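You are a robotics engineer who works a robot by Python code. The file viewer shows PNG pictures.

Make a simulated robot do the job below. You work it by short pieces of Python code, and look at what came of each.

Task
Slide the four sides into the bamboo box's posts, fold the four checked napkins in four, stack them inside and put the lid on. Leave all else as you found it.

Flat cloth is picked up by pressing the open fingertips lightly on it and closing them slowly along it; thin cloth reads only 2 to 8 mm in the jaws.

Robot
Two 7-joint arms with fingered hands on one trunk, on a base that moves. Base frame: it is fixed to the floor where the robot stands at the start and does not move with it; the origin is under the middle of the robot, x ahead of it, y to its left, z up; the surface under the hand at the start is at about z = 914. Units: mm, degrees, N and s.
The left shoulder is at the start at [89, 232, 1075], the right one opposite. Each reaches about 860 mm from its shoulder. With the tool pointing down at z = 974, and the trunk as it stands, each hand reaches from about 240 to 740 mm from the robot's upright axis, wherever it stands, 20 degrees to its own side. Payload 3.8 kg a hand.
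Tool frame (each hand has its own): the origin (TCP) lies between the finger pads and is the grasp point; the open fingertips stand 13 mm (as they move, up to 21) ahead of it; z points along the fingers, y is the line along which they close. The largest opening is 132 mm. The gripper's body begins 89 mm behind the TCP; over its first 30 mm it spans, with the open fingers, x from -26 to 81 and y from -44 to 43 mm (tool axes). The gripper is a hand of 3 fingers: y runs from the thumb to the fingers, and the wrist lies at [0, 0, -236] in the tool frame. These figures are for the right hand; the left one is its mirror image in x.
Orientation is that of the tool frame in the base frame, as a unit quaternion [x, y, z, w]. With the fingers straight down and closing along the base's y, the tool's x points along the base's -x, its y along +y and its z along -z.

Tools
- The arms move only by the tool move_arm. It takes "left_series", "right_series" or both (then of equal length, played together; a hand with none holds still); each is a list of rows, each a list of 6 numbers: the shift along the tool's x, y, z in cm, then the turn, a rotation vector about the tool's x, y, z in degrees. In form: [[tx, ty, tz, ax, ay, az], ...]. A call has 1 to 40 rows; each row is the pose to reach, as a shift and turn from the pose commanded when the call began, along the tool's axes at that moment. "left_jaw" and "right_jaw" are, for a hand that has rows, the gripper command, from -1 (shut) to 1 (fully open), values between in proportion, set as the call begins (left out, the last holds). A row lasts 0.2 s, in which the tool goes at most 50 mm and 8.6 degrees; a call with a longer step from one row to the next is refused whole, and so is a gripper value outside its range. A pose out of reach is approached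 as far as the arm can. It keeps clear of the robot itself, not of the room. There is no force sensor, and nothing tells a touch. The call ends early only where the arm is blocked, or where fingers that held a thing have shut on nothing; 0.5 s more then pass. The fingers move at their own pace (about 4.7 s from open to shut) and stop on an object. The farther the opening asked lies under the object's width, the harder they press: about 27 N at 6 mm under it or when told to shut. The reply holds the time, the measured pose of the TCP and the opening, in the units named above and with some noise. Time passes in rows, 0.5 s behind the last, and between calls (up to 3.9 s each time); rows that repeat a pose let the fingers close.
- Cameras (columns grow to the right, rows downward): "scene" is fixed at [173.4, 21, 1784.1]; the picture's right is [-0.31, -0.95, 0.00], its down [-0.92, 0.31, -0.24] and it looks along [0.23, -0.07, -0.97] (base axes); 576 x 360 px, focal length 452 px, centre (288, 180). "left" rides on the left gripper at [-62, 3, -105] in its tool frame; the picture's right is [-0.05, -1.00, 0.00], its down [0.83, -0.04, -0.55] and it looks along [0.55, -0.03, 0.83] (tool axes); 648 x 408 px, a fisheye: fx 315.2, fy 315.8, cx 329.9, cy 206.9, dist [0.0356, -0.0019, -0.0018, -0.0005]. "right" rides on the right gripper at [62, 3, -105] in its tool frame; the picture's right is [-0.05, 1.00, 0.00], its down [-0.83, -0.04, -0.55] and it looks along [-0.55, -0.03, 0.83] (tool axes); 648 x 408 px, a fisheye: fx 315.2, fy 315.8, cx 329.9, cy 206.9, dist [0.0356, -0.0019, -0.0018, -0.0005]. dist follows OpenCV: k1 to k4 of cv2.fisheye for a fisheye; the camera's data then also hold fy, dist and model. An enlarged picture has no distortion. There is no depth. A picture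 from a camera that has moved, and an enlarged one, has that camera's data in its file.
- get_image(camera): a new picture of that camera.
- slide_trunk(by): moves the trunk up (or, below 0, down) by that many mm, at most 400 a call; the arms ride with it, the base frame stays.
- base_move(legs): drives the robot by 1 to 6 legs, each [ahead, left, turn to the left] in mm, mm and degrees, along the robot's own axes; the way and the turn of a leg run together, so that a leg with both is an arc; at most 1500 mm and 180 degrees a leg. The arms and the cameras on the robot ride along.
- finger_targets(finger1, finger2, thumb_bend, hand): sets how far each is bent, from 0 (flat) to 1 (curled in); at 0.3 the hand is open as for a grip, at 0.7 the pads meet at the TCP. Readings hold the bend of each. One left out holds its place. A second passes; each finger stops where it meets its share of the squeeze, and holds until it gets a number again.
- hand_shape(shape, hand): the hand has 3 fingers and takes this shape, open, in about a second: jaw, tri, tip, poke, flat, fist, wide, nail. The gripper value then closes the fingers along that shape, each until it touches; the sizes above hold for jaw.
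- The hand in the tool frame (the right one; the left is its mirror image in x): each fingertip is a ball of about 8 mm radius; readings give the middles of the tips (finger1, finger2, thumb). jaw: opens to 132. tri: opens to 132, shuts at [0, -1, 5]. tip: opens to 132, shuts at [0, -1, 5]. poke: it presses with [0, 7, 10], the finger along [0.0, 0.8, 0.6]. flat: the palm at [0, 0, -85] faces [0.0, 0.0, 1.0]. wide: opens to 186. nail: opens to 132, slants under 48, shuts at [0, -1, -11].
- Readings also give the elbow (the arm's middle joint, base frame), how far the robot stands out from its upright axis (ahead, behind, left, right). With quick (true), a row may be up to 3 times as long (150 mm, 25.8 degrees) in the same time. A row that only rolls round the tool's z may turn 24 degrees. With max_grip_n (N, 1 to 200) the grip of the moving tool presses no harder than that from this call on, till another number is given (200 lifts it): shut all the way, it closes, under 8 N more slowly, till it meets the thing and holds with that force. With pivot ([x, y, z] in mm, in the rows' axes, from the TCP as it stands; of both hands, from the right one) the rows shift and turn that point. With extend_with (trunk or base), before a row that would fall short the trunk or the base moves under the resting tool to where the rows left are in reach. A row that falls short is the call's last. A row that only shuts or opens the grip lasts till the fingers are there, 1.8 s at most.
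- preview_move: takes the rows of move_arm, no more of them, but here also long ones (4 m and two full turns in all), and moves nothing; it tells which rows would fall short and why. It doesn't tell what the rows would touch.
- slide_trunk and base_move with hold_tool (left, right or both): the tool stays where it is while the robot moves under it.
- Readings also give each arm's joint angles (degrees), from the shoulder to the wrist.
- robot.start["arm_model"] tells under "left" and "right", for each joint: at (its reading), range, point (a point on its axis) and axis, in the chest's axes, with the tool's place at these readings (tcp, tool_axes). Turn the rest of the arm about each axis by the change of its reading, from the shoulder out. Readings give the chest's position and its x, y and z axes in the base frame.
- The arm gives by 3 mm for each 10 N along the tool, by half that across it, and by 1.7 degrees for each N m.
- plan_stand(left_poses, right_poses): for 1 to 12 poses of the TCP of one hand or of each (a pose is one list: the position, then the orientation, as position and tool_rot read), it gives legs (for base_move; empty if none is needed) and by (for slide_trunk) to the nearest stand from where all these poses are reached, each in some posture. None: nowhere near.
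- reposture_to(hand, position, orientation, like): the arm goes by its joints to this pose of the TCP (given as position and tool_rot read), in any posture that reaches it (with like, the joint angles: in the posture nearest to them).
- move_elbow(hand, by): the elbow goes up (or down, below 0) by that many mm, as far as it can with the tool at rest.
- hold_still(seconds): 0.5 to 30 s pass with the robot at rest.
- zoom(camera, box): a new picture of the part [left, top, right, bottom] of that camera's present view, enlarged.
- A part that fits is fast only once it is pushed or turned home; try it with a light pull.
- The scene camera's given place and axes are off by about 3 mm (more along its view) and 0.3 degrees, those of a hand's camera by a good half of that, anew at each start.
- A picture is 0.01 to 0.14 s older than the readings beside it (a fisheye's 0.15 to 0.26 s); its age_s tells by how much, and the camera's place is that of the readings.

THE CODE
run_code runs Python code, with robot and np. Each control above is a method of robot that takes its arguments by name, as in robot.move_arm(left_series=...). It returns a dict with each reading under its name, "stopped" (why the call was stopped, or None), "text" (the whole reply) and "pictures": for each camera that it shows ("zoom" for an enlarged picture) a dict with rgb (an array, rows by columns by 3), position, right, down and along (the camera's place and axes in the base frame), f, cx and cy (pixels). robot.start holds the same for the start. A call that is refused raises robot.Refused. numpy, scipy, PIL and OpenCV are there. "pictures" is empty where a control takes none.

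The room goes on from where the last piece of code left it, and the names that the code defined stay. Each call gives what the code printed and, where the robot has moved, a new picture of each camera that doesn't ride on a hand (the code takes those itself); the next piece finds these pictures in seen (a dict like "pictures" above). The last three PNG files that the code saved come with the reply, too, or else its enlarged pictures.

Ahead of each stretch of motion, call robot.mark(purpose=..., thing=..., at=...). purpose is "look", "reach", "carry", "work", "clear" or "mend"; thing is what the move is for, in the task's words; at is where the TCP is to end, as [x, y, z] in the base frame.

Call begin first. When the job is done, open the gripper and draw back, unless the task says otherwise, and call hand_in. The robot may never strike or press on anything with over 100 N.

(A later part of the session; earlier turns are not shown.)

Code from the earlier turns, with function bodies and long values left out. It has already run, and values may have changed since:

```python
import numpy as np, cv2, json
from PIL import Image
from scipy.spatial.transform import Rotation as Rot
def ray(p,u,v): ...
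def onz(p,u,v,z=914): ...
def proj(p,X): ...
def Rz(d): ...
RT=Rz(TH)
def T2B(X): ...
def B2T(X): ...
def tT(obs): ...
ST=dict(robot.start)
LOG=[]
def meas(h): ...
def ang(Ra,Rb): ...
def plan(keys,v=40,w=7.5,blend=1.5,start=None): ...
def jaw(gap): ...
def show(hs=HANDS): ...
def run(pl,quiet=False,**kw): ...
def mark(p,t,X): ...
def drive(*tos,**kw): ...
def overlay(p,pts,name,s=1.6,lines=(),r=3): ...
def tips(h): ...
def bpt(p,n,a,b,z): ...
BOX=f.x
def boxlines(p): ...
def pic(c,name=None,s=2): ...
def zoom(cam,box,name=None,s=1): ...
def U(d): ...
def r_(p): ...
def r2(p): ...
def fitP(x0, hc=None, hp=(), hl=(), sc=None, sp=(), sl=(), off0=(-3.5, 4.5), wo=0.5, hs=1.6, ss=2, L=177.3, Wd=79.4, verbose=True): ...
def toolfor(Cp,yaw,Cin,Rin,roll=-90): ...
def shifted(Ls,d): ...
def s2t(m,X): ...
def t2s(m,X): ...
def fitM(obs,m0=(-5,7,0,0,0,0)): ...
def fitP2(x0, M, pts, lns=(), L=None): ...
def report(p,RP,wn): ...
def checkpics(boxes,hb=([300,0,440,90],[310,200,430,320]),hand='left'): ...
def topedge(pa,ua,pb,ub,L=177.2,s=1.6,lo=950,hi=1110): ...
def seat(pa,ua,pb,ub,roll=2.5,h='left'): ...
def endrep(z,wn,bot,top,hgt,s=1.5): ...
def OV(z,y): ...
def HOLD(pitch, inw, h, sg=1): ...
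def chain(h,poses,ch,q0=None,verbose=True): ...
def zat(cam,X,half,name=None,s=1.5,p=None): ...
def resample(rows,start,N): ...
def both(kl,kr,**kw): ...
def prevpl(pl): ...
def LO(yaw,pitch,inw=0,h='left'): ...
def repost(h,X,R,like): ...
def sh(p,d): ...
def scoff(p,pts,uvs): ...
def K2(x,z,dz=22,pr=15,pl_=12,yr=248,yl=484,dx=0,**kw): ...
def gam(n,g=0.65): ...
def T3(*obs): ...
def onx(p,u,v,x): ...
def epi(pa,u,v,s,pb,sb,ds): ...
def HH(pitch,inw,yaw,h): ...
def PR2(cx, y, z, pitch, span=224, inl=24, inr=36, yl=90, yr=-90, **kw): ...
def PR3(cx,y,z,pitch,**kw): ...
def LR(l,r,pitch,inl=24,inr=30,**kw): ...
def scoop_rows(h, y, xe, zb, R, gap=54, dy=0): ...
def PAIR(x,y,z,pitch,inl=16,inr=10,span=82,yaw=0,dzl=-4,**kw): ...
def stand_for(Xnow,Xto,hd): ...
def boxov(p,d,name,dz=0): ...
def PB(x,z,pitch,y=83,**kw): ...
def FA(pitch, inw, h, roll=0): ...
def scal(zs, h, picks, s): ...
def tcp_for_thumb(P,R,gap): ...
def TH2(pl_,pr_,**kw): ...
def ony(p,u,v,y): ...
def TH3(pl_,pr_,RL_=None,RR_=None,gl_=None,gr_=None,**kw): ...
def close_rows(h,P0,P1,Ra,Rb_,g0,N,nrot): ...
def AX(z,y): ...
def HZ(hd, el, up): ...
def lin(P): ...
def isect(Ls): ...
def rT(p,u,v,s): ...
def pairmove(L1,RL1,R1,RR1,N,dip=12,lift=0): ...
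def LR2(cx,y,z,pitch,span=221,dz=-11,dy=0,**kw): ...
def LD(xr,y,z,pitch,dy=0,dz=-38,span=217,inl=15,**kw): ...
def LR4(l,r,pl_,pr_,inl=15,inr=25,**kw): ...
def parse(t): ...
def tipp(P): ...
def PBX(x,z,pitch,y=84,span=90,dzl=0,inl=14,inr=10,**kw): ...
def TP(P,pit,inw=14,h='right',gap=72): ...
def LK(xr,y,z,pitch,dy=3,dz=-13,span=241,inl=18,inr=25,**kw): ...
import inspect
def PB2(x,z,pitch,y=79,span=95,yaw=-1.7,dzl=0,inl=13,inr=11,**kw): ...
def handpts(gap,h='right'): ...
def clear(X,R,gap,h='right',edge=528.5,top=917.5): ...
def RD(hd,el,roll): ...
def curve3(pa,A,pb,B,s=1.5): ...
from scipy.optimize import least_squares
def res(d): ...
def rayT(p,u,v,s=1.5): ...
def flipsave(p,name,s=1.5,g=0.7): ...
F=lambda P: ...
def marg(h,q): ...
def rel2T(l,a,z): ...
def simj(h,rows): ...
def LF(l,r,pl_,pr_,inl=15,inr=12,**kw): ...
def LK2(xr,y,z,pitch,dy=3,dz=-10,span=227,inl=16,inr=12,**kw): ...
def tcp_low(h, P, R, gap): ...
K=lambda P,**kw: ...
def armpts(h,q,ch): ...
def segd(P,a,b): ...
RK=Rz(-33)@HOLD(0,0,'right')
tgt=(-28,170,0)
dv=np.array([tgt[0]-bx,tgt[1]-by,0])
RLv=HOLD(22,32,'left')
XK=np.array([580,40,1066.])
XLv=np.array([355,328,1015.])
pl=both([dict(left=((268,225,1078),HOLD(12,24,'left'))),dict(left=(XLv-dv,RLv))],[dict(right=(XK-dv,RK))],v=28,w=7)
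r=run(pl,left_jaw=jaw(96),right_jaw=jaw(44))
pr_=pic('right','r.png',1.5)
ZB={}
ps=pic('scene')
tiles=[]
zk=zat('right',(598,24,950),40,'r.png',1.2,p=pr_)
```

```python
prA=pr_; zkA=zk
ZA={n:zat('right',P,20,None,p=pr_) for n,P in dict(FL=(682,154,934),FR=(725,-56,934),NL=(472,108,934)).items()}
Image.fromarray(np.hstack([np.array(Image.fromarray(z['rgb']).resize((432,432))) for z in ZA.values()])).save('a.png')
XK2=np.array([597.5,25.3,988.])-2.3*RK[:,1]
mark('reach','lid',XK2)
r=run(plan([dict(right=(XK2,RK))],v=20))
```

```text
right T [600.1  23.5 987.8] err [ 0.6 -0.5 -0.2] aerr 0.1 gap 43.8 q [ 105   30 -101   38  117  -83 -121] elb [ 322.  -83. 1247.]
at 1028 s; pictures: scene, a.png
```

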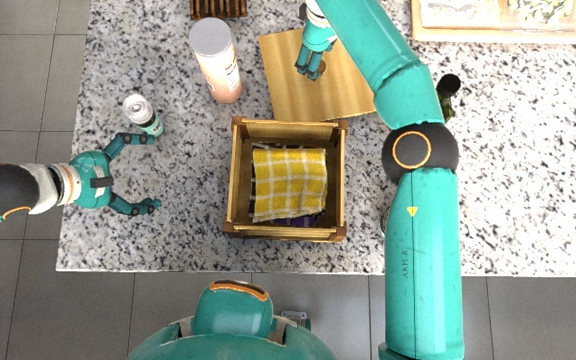

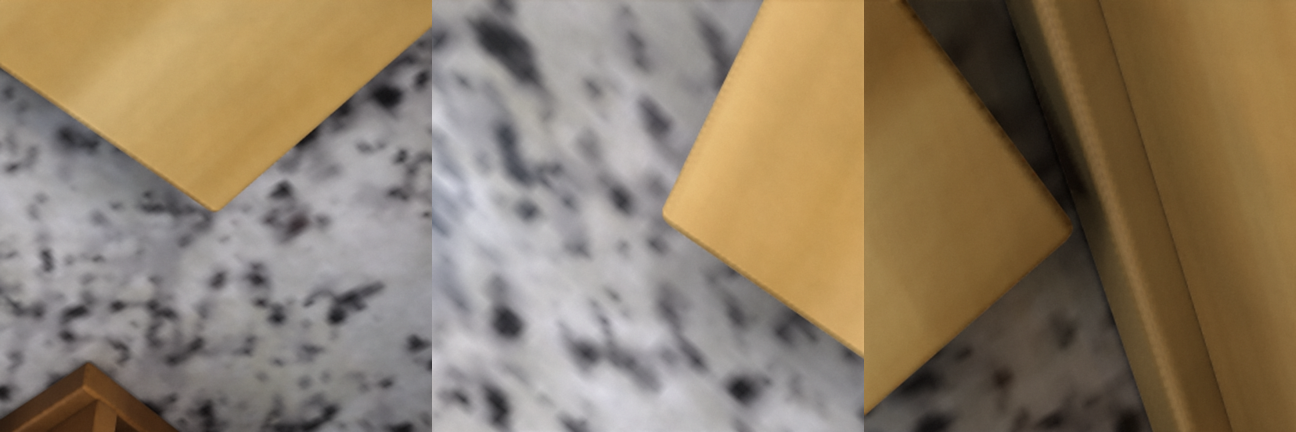

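```python
pr_=pic('right','r.png',1.5); zk=zat('right',(598,25,955),55,'k.png',1.2,p=pr_)
ZC={n:zat('right',P,20,None,p=pr_) for n,P in dict(FL=(682,154,934),FR=(725,-56,934),NL=(472,108,934)).items()}
Image.fromarray(np.hstack([np.array(Image.fromarray(z['rgb']).resize((432,432))) for z in ZC.values()])).save('b.png')
```

```text
at 1028 s; pictures: r.png, k.png, b.png
```

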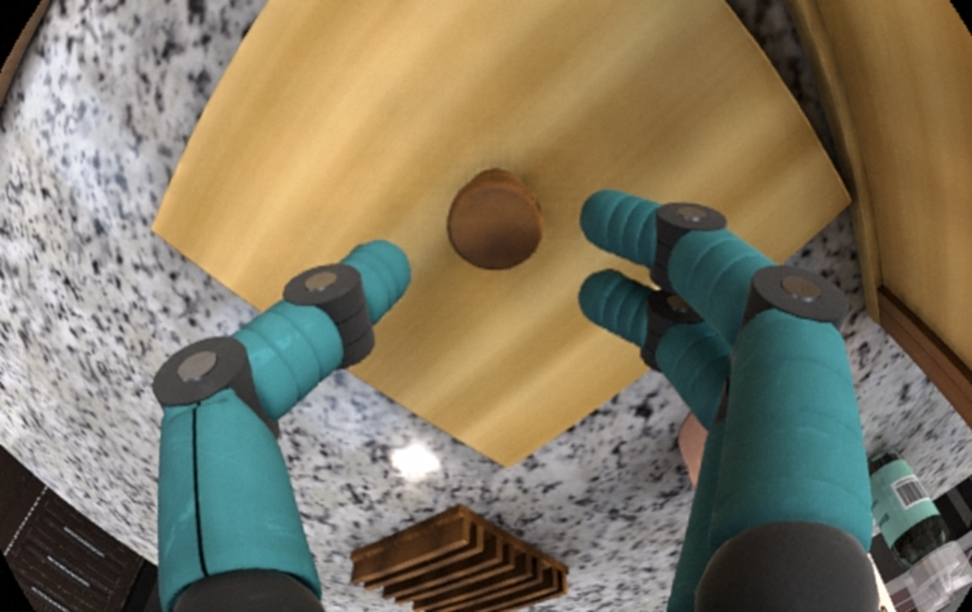

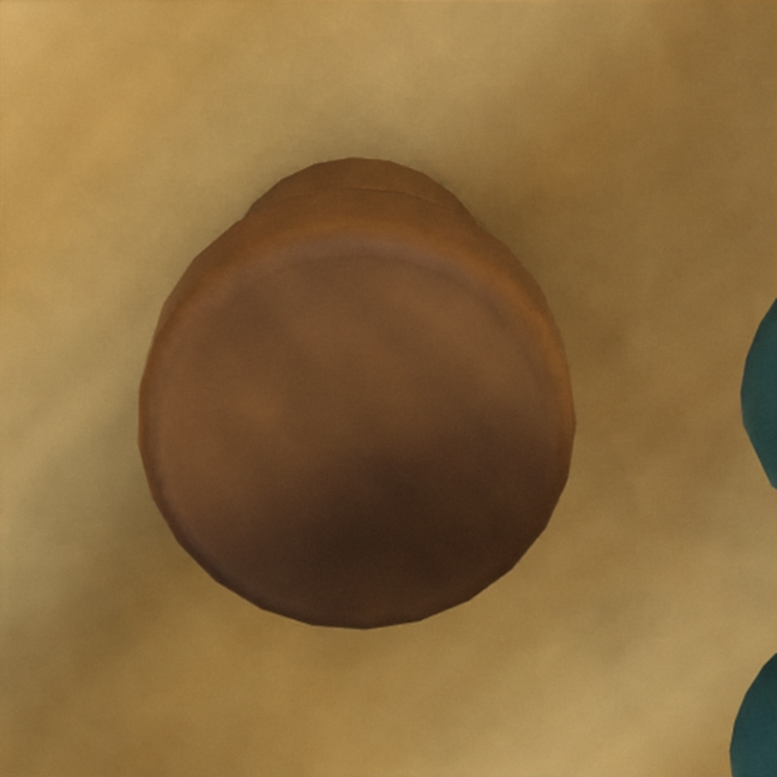

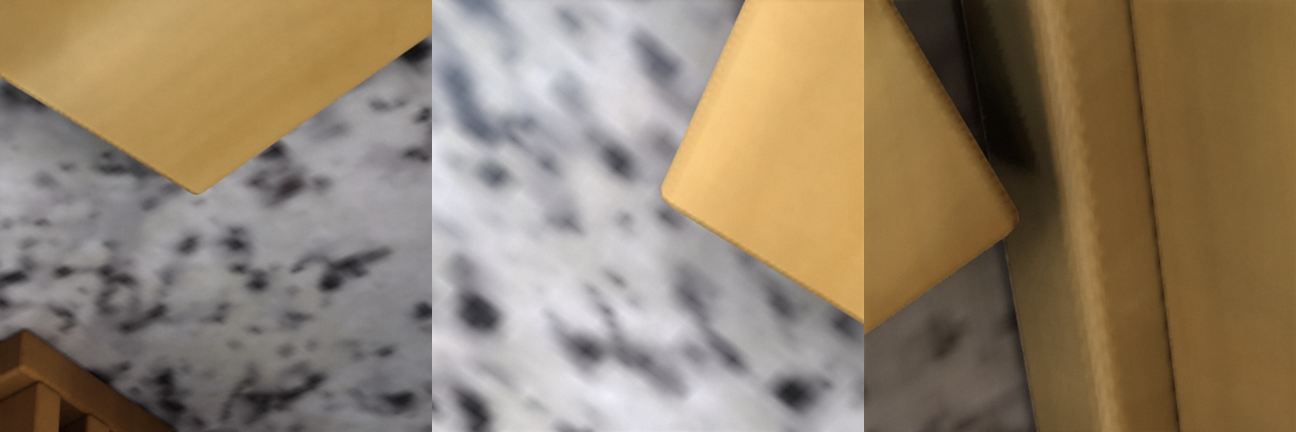

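```python
s=432/648; C={}
for n,a,b in [('FL',(215,213),(198,196)),('FR',(661-432,215),(659-432,196)),('NL',(1075-864,229),(1021-864,220))]:
    C[n],e=T3((ZA[n],*a,s),(ZC[n],*b,s)); print(n,C[n],e)
print('centre',(C['FR']+C['NL'])/2,'sides',np.linalg.norm(C['FL']-C['FR']),np.linalg.norm(C['FL']-C['NL']))
print('knob top',T3((zkA,398,468,1.2),(zk,357,428,1.2)))
print('table speck',T3((ZA['FR'],744-432,388,s),(ZC['FR'],795-432,394,s)),T3((ZA['FL'],349,297,s),(ZC['FL'],350,264,s)))
for z in (956,959,962):
    a=B2T(onz(zk,139/1.2,428/1.2,z-2)); b=B2T(onz(zk,576/1.2,420/1.2,z-2)); a2=B2T(onz(zkA,212/1.2,450/1.2,z-2)); b2=B2T(onz(zkA,596/1.2,455/1.2,z-2))
    print(z,np.linalg.norm(a-b).round(2),np.linalg.norm(a2-b2).round(2),B2T(onz(zk,357/1.2,428/1.2,z)).round(1))
print('box base edge',B2T(onz(ZC['NL'],(1007-864)/s,260/s,921)),B2T(onz(ZC['NL'],(1007-864)/s,260/s,928)))
```

```text
FL [688.3 159.9 924.2] [0.6 0.6]
FR [728.6 -58.6 927.4] [0.5 0.5]
NL [468.  115.1 921.3] [0.2 0.2]
centre [598.3  28.2 924.3] sides 222.20841568221488 224.82780077205751
knob top (array([601.7,  27.1, 949.6]), array([0.3, 0.3]))
table speck (array([752.7, -37.6, 914.9]), array([0.6, 0.6])) (array([685.7, 204.1, 912.6]), array([0.5, 0.5]))
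956 30.56 30.92 [600.4  24.8 956. ]
959 29.89 30.49 [599.6  23.8 959. ]
962 29.23 30.07 [598.9  22.7 962. ]
box base edge [469.9 119.4 921. ] [473.9 113.6 928. ]
at 1028 s; pictures: none, as the robot has not moved
```

```python
XG=np.array([601.3,23.6,946.5])
mark('reach','lid',XG)
r=run(plan([dict(right=(XG+[0,0,10],RK),v=14),dict(right=(XG,RK),v=7)],blend=1)); print(tips('right'))
```

```text
right T [602.   23.4 946.8] err [ 0.7 -0.2  0.3] aerr 0.2 gap 43.8 q [ 102   28 -103   36  118  -79 -122] elb [ 325.  -78. 1226.]
[array([570.1,  29.4, 941.6]), array([583.2,  48.4, 941.3]), array([628.5,   6.9, 942.7])]
at 1029 s; pictures: scene
```

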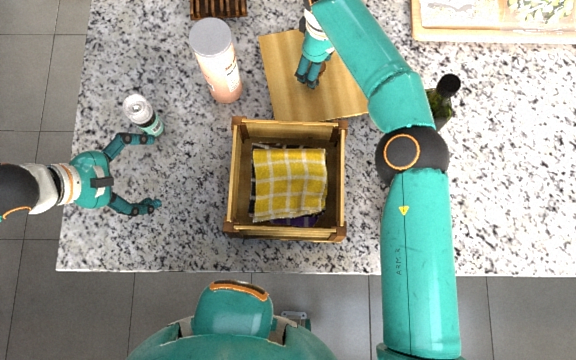

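```python
pr_=pic('right','r.png',1.5); zk2=zat('right',(600,24,948),100,'k.png',1.5,p=pr_); zs=zat('scene',(600,18,940),30,'s.png',1.5)
```

```text
at 1029 s; pictures: r.png, k.png, s.png
```

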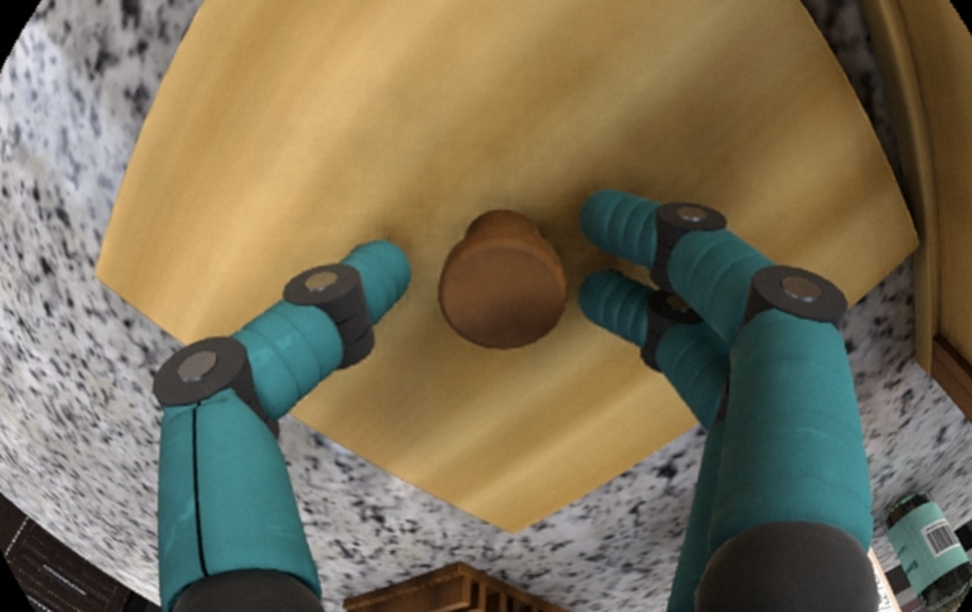

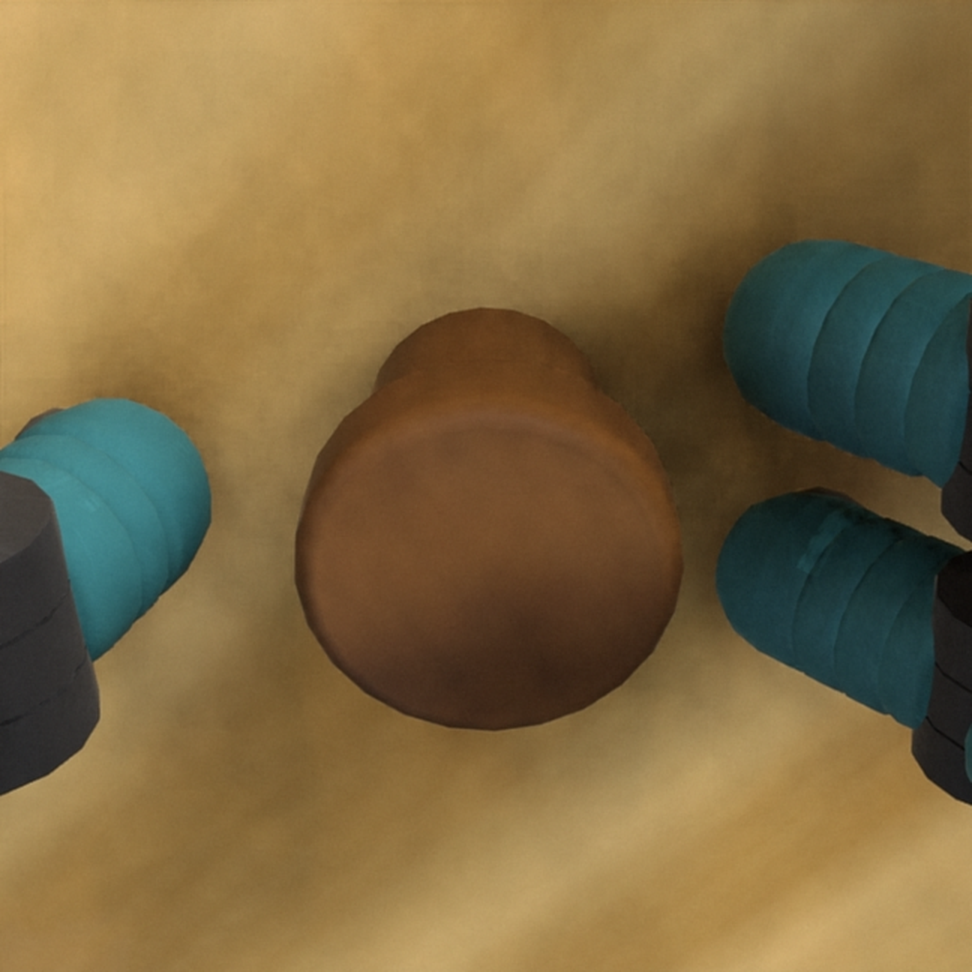

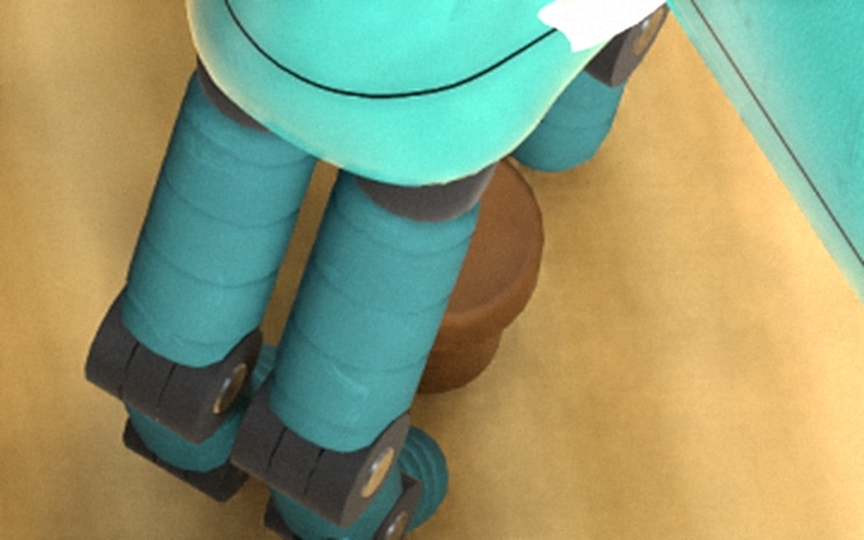

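```python
print('knob top',T3((zk2,489,572,1.5),(zk,357,428,1.2)))
Xm,Rm=meas('right')
for z in (951,954,957,960):
    a=B2T(onz(zk2,295/1.5,560/1.5,z-2)); b=B2T(onz(zk2,683/1.5,565/1.5,z-2)); c=B2T(onz(zk2,489/1.5,572/1.5,z))
    print(z,np.linalg.norm(a-b).round(2),c.round(1),(Rm.T@(c-Xm)).round(1))
for z in (924,927,930):
    C=[B2T(onz(pr_,u/1.5,v/1.5,z)) for u,v in [(512,533),(96,274),(920,243)]]; c=(C[1]+C[2])/2
    print(z,'centre',c.round(1),(Rm.T@(c-Xm)).round(1),'sides',np.linalg.norm(C[1]-C[0]).round(1),np.linalg.norm(C[2]-C[0]).round(1),'diag/1.414',(np.linalg.norm(C[2]-C[1])/2**.5).round(1),'stem base front',(Rm.T@(B2T(onz(zk2,487/1.5,307/1.5,z))-Xm)).round(1))
```

```text
knob top (array([598.9,  22.9, 961.5]), array([0.1, 0.1]))
951 32.86 [602.6  28.4 951. ] [-4.5  2.3 -4.2]
954 31.89 [601.5  26.9 954. ] [-2.6  2.4 -7.2]
957 30.92 [600.4  25.3 957. ] [ -0.7   2.4 -10.2]
960 29.96 [599.4  23.8 960. ] [  1.2   2.4 -13.2]
924 centre [600.1  27.7 924. ] [-2.6  4.1 22.8] sides 226.3 229.6 diag/1.414 225.9 stem base front [ 8.1  3.  22.8]
927 centre [599.3  26.5 927. ] [-1.2  4.1 19.8] sides 221.0 224.2 diag/1.414 220.6 stem base front [ 9.2  3.  19.8]
930 centre [598.5  25.3 930. ] [ 0.3  4.  16.8] sides 215.6 218.7 diag/1.414 215.3 stem base front [10.4  3.  16.8]
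at 1029 s; pictures: none, as the robot has not moved
```

```python
XG2=XG+np.array([-0.6,0.4,-1.0])
mark('work','lid',XG2)
r=run(dict(right=[(XG2,RK)]*8),right_jaw=-1,max_grip_n=25); print(ST['right_fingertips'])
```

```text
right T [601.8  23.4 944.9] err [ 1.1 -0.6 -0.6] aerr 0.3 gap 13.6 q [ 102   28 -103   36  118  -79 -122] elb [ 325.  -78. 1224.]
[[11.6, 12.7, 4.8], [-12.3, 12.8, 4.5], [-0.5, -15.3, 3.3]]
at 1031 s; pictures: scene
```

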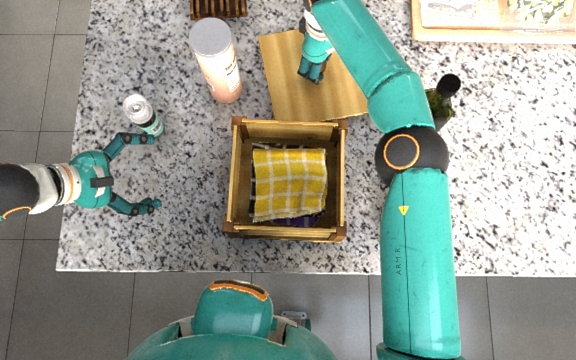

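```python
prG=pic('right','r.png',1.5); zk2=zat('right',(600,24,948),100,'k.png',1.3,p=prG); show(['right']); print(ST['right_fingertips'])
```

```text
right T [601.8  23.4 944.9] err [ 1.1 -0.6 -0.6] aerr 0.3 gap 13.6 q [ 102   28 -103   36  118  -79 -122] elb [ 325.  -78. 1224.]
[[11.6, 12.7, 4.8], [-12.3, 12.8, 4.5], [-0.5, -15.3, 3.3]]
at 1031 s; pictures: r.png, k.png
```

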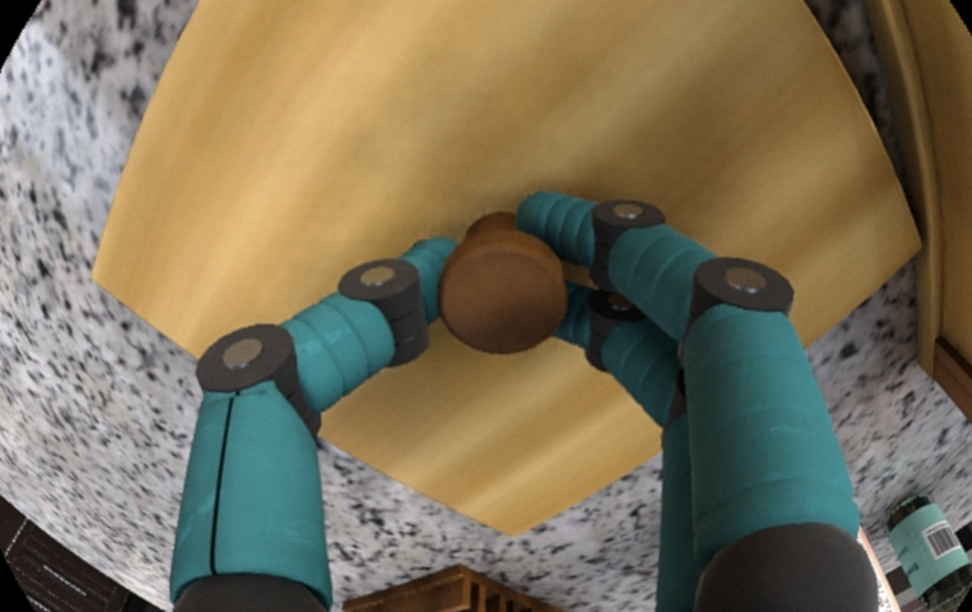

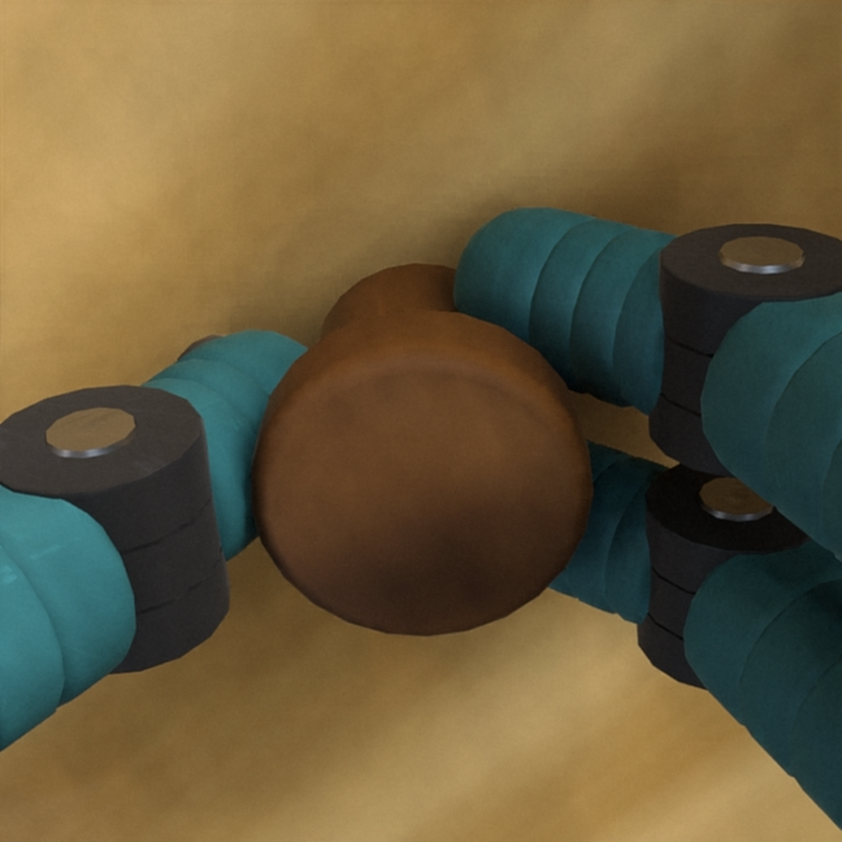

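```python
XU=np.array([604,26,1055.])
pl=plan([dict(right=(XG2+[3,0,7],RK),v=5),dict(right=(XG2+[6,0,30],RK),v=12),dict(right=(XU,RK),v=20)],blend=1.2)
ok=prevpl(pl)
if ok:
    mark('carry','lid',XU)
    r=run(pl); print(ST['right_fingertips'])
```

```text
9 rows: every row is in reach
right T [ 605.2   26.  1054.8] err [ 1.2  0.  -0.2] aerr 0.2 gap 13.6 q [ 109   26  -98   26  117  -92 -126] elb [ 318.  -56. 1267.]
[[11.6, 12.7, 4.8], [-12.3, 12.8, 4.5], [-0.5, -15.3, 3.3]]
at 1033 s; pictures: scene
```

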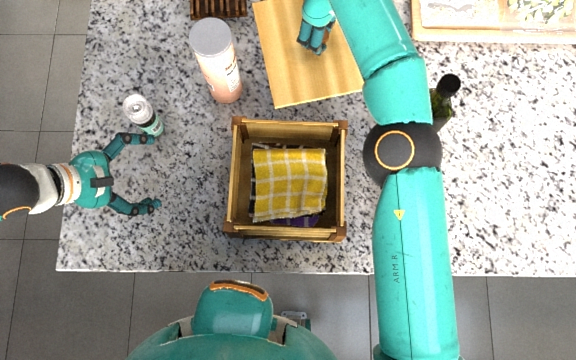

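```python
prU=pic('right','r.png',1.5); pl_=pic('left'); flipsave(pl_,'l0.png',1.5,0.8); zl=zat('left',(500,100,1035),70,None,p=pl_); flipsave(zl,'l.png',1.5,0.75)
```

```text
at 1033 s; pictures: r.png, l0.png, l.png
```

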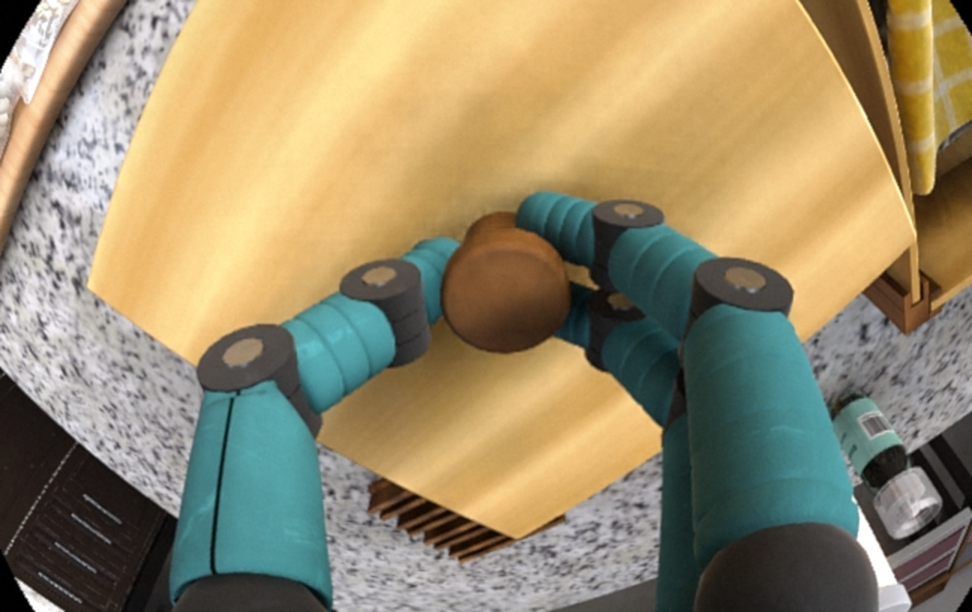

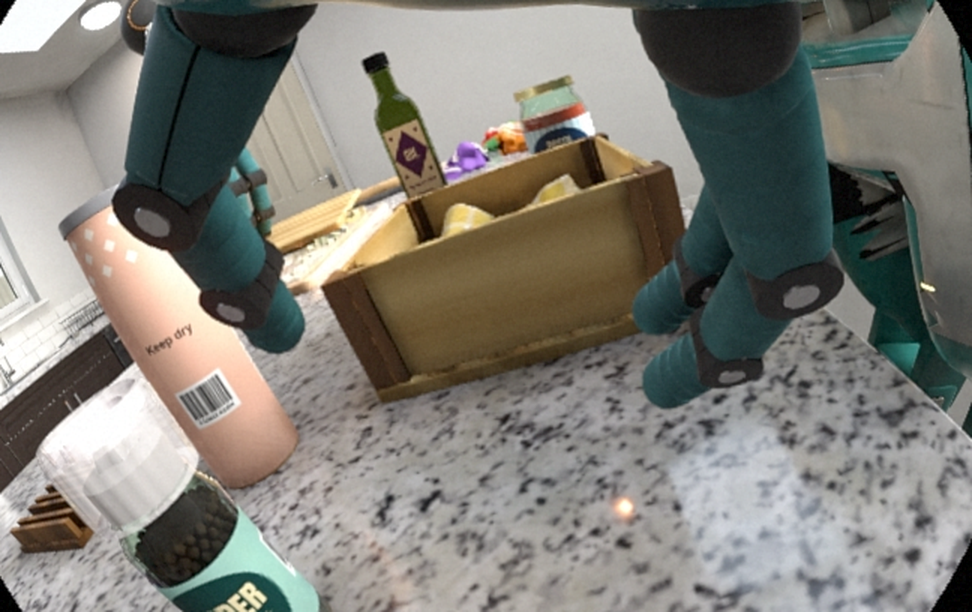

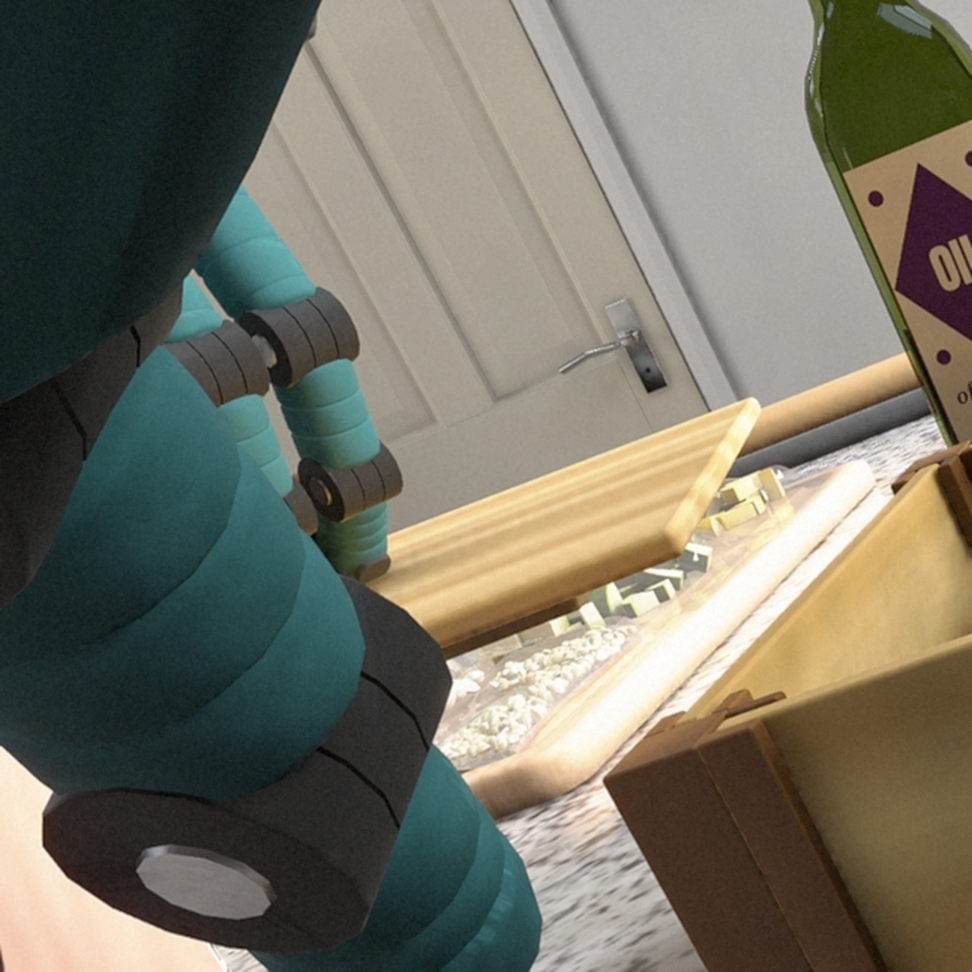

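```python
def crops(p,pts,name,h=14,s=14):
    T=[]
    for u,v in pts:
        u0,v0=int(u)-h,int(v)-h; T.append(np.array(Image.fromarray(p['rgb'][v0:v0+2*h,u0:u0+2*h]).resize((2*h*s,2*h*s),Image.BICUBIC)))
    return np.hstack(T)
pts=[(61,187),(343,358),(612,162)]
Image.fromarray(np.vstack([crops(prG,pts,None),crops(prU,pts,None)])).save('c.png')
print({k:v for k,v in prU.items() if k!='rgb'})
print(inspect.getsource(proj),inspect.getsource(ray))
```

```text
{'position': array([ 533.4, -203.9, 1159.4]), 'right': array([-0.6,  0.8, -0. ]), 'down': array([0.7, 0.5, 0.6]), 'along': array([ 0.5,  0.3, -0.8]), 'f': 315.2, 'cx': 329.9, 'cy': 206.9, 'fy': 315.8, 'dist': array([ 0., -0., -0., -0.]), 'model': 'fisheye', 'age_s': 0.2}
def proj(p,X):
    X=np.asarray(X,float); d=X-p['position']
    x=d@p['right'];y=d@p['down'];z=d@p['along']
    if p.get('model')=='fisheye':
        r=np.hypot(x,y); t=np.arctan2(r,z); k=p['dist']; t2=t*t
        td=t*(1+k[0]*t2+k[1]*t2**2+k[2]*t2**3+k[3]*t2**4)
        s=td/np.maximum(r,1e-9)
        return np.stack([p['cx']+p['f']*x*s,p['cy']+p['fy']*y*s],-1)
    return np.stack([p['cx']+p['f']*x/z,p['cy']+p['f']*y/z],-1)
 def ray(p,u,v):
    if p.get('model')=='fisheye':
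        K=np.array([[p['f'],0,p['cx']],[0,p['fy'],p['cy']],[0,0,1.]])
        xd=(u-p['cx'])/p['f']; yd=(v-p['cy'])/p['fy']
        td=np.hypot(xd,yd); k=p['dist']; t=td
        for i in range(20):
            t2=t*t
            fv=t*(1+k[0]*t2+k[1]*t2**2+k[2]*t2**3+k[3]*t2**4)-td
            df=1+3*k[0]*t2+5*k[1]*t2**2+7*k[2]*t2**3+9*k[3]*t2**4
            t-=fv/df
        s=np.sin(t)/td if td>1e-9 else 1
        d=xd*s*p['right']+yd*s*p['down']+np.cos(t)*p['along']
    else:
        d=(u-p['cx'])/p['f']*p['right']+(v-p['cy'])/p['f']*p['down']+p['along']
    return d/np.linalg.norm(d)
at 1033 s; pictures: c.png
```

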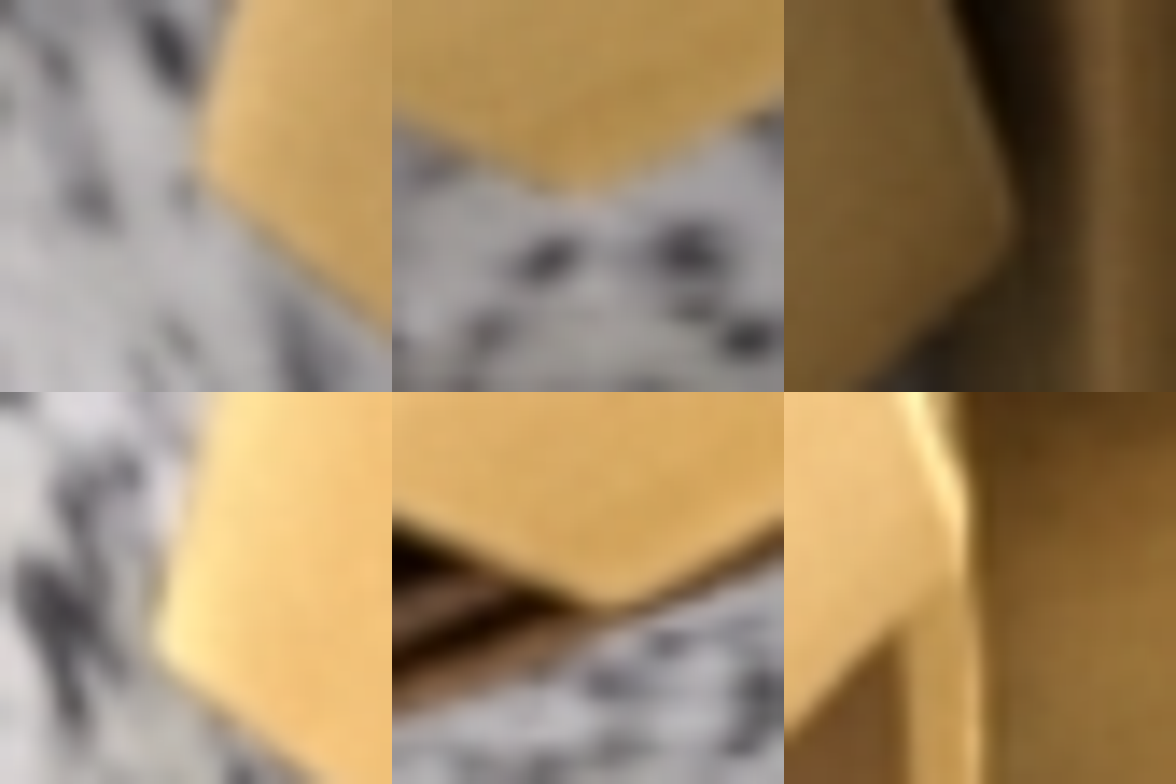

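```python
org=np.array([(int(u)-14,int(v)-14) for u,v in pts])
bef=org+np.array([(192,178),(190,203),(242,238)])/14-0.5; aft=org+np.array([(152,258),(220,226),(198,156)])/14-0.5
XU_,RU_=meas('right')
dG=parse(LOG[-2]); XG_=B2T(dG['right_position']); RG_=RT.T@Rot.from_quat(dG['right_tool_rot']).as_matrix()
Cb=np.array([B2T(onz(prG,u,v,930.6)) for u,v in bef]); print(Cb.round(1),np.linalg.norm(Cb[0]-Cb[1]),np.linalg.norm(Cb[2]-Cb[1]))
Ct=(Cb-XG_)@RG_; g0=np.array([0,2,4.2])
def res(p):
    P=Rot.from_rotvec(np.radians(p[:3])).apply(Ct-g0)+g0+np.array([0,0,p[3]])
    return np.r_[(proj(prU,T2B(XU_+P@RU_.T))-aft).ravel(),0.5*p[3]]
s_=least_squares(res,np.zeros(4)); print(s_.x,res(s_.x).round(2))
Rslip=Rot.from_rotvec(np.radians(s_.x[:3])).as_matrix()
# lid frame in the tool
RLID0=RG_.T@Rz(11.8); RLID=Rslip@RLID0; CLID=Rslip@((Ct[0]+Ct[2])/2-g0)+g0+np.array([0,0,s_.x[3]])
print('lid normal now',(RU_@RLID)[:,2].round(3),'centre in tool',CLID.round(1))
RB=Rz(-1.7)@RLID.T; print(ang(RB,RK),RB[:,2].round(3))
```

```text
[[726.2 -59.1 930.6]
 [685.2 153.1 930.6]
 [472.4 109.3 930.6]] 216.1356645615445 217.23335630154867
[ 1.1 -0.5 -0.8 -0.3] [ 0.4  0.5 -0.1 -0.1 -0.3  0.4 -0.2]
lid normal now [-0.  0.  1.] centre in tool [-0.2  2.8 14. ]
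14.483499063107748 [-0.  0. -1.]
at 1033 s; pictures: none, as the robot has not moved
```

```python
def lidpose(c,yaw=-1.7,tilt=np.eye(3)):
    R=tilt@Rz(yaw)@RLID.T; return (np.array(c,float)-R@CLID,R)
keys=[dict(right=lidpose((500,30,1041),3)),dict(right=lidpose((415,52,1039),-1.2)),dict(right=lidpose((360.2,85.3,1034)),v=16),dict(right=lidpose((360.2,85.3,1029)),v=6)]
pl=plan(keys,v=22,w=5,blend=2)
sq=np.array([(a,b,0) for a in np.linspace(-107,107,9) for b in np.linspace(-107,107,9)])
for nm,o,rr in [('salt',(567,215),38),('oil',(461,-162),42),('jar',(280,-130),42)]:
    print(nm,min((np.hypot(*((X+R@CLID+sq@(R@RLID).T)[:,:2]-o).T).min()-rr) for X,R in pl['right']).round())
ok=prevpl(pl)
if ok:
    mark('carry','lid',pl['right'][-1][0])
    r=run(pl)
```

```text
salt 27.0
oil 27.0
jar 41.0
16 rows: every row is in reach
right T [ 363.3   82.7 1042.4] err [ 1.  -0.3 -0.5] aerr 0.1 gap 13.6 q [ 125   53 -104  110  119  -69  -62] elb [ 254. -179. 1373.]
at 1037 s; pictures: scene
```

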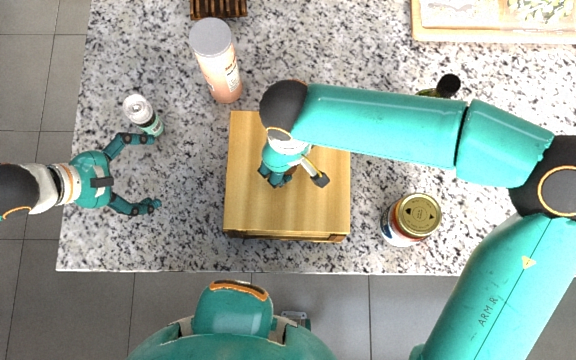

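```python
ps=pic('scene'); zs=zoom('scene',[200,100,376,250],'s.png',1.7); pl_=pic('left'); zl=zat('left',(360,185,1010),135,None,p=pl_); flipsave(zl,'l.png',1.6,0.7); prH=pic('right','r.png',1.5)
```

```text
at 1037 s; pictures: s.png, l.png, r.png
```

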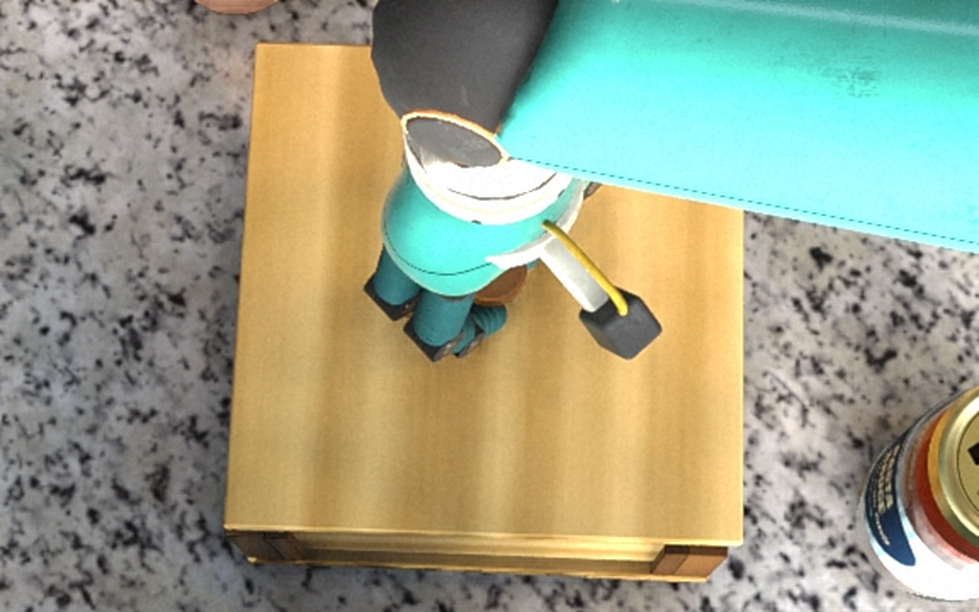

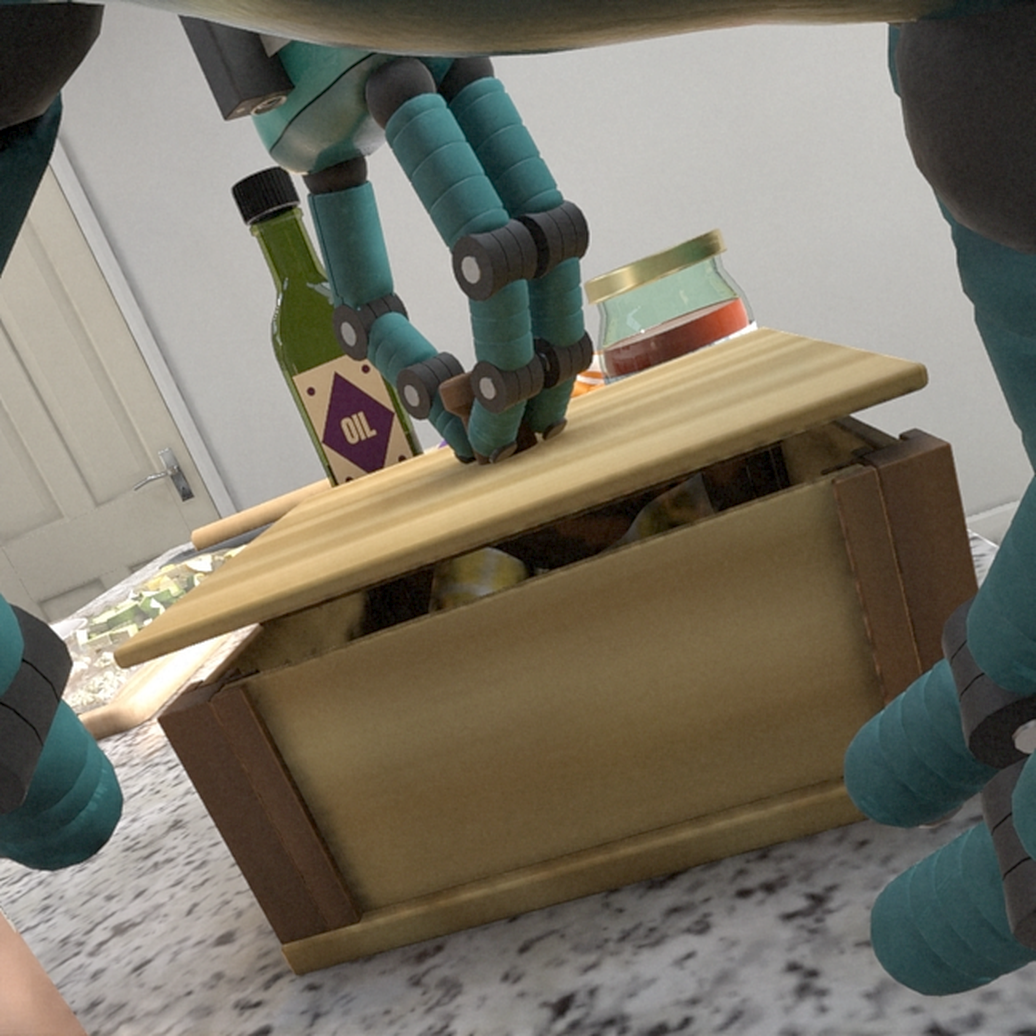

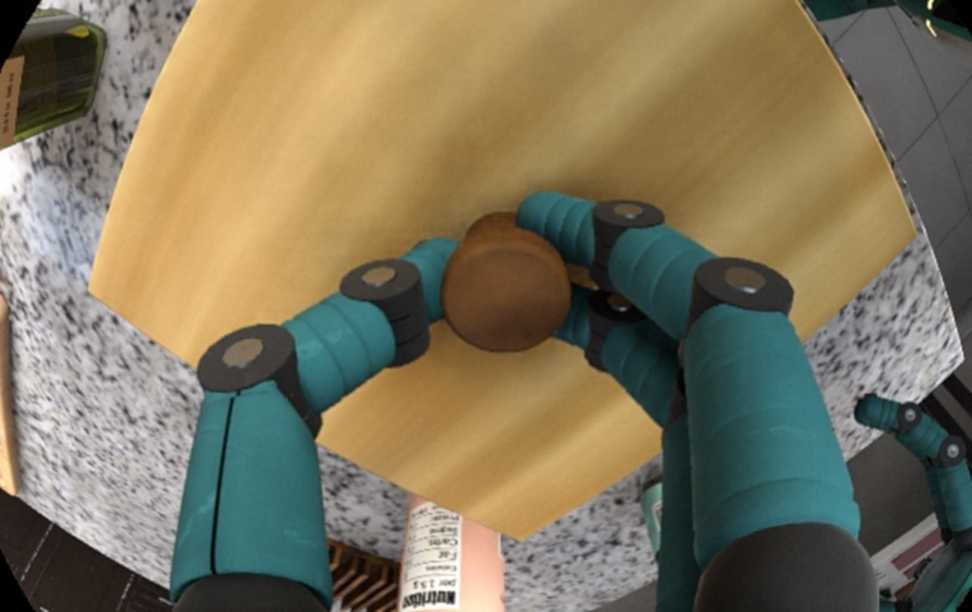

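```python
ZS={}; T=[]
for n in ('FL','NL','NR'):
    P=bpt(BOX,n,0,0,1022); u,v=proj(ps,T2B(P)); ZS[n]=zoom('scene',[u-16,v-10,u+16,v+10]); T.append(ZS[n]['rgb'][:,108:468])
Image.fromarray(np.hstack(T)).save('s.png')
ZL={}; T=[]
for n in ('FL','NL','NR'):
    P=bpt(BOX,n,0,0,1014 if n!='NR' else 1022)+np.array([-3,9,3]); ZL[n]=zat('left',P,26,None,p=pl_); T.append(np.array(Image.fromarray(np.ascontiguousarray(ZL[n]['rgb'][::-1,::-1])).resize((486,486),Image.LANCZOS)))
Image.fromarray(np.hstack(T)).save('l.png'); gam('l.png',0.7)
```

```text
at 1037 s; pictures: s.png, l.png
```

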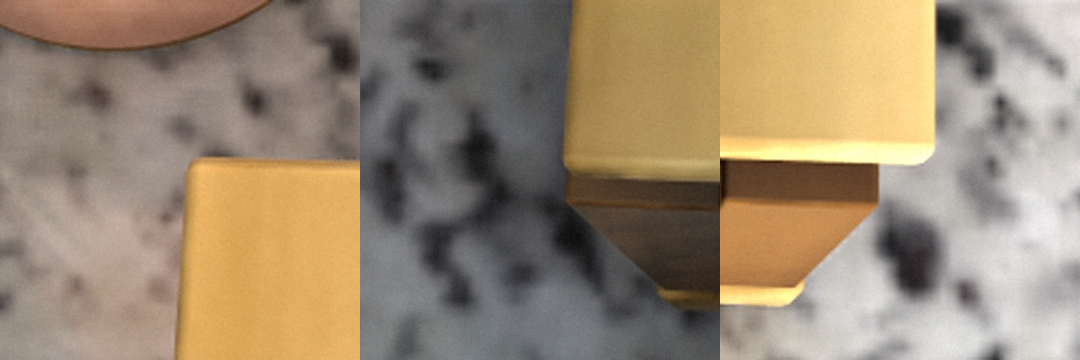

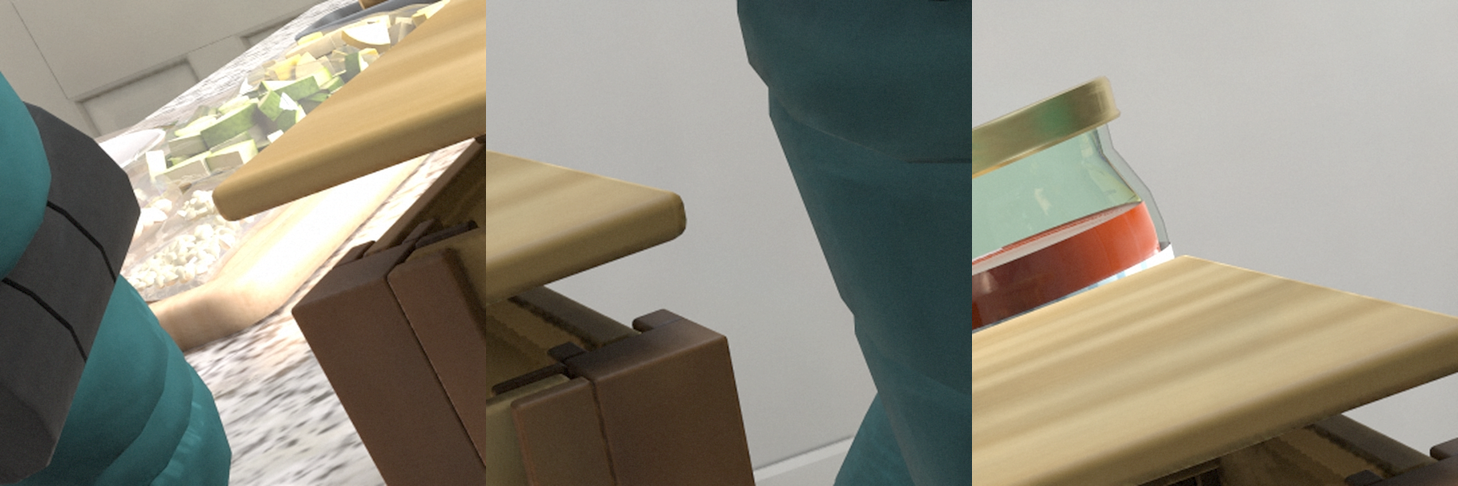

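```python
fl=lambda u,v:np.array([648-u/0.75-0.5,648-v/0.75-0.5]); fs=lambda u,v:np.array([u+108-0.5,v-0.5])
post={n:bpt(BOX,n,0,0,BOX[7]) for n in ('FL','FR','NL','NR')}
print('scene post check',B2T(onz(ZS['NL'],*fs(206,203),BOX[7]))-post['NL'],B2T(onz(ZS['NR'],*fs(159,203),BOX[7]))-post['NR'])
def res(d):
    return np.r_[proj(sh(ZL['FL'],d),T2B(post['FL']))-fl(291,312),proj(sh(ZL['NL'],d),T2B(post['NL']))-fl(241,337)]/9
s_=least_squares(res,[3,-9,-3.]); dlb=s_.x; print(dlb,res(dlb).round(2))
LC={}
for n,a,b in [('FL',(188,158),(209,192)),('NL',(203,156),(195,195)),('NR',(216,145),(215,254))]:
    X,e=tT([(ZS[n],*fs(*a)),(sh(ZL[n],dlb),*fl(*b))]); LC[n]=X; print(n,X.round(1),e,'vs post',(X-post[n]).round(1))
X,e=tT([(ZS['NL'],*fs(211,175)),(sh(ZL['NL'],dlb),*fl(203,232))]); print('NL bottom',(X-post['NL']).round(1),e)
print('sides',np.linalg.norm(LC['FL']-LC['NL']),np.linalg.norm(LC['NR']-LC['NL']),'centre',((LC['FL']+LC['NR'])/2).round(2))
ex=LC['FL']-LC['NL']; ey=LC['NL']-LC['NR']; print('yaw',np.degrees(np.arctan2(ex[1],ex[0])),np.degrees(np.arctan2(-ey[0],ey[1])),'tilt',np.degrees(ex[2]/214),np.degrees(ey[2]/214))
```

```text
scene post check [0.2 0.3 0. ] [ 0.1 -0.3  0. ]
[ 2.9 -7.2 -4.1] [ 0.2  0.6 -0.2 -0.5]
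FL [ 472.4  182.3 1022. ] [0. 0.] vs post [ 2.8 -0.6 20.5]
NL [ 258.5  187.4 1020.7] [0.5 0.5] vs post [ 2.3 -1.8 19.1]
NR [ 253.4  -27.9 1021.7] [0.4 0.4] vs post [ 3.5 -3.8 20.2]
NL bottom [ 1.5 -2.2 14.3] [0.1 0.1]
sides 213.9638619385185 215.38775843507324 centre [ 362.9   77.2 1021.9]
yaw -1.3830281502933526 -1.3577068938035128 tilt 0.3632552969808535 -0.27876438845714735
at 1037 s; pictures: none, as the robot has not moved
```

```python
tilt=Rot.from_rotvec(np.radians([0.28,0.36,0])).as_matrix()
cL=np.array([360.2-3.2,85.3+2.2,1029-5.]); yawL=-1.7-0.33
mark('carry','lid',lidpose(cL,yawL,tilt)[0])
r=run(plan([dict(right=lidpose(cL,yawL,tilt),n=3)],blend=1))
```

```text
right T [ 360.6   84.9 1037.8] err [ 1.5 -0.3 -0.1] aerr 0.2 gap 13.6 q [ 125   53 -104  111  119  -68  -61] elb [ 256. -178. 1371.]
at 1038 s; pictures: scene
```

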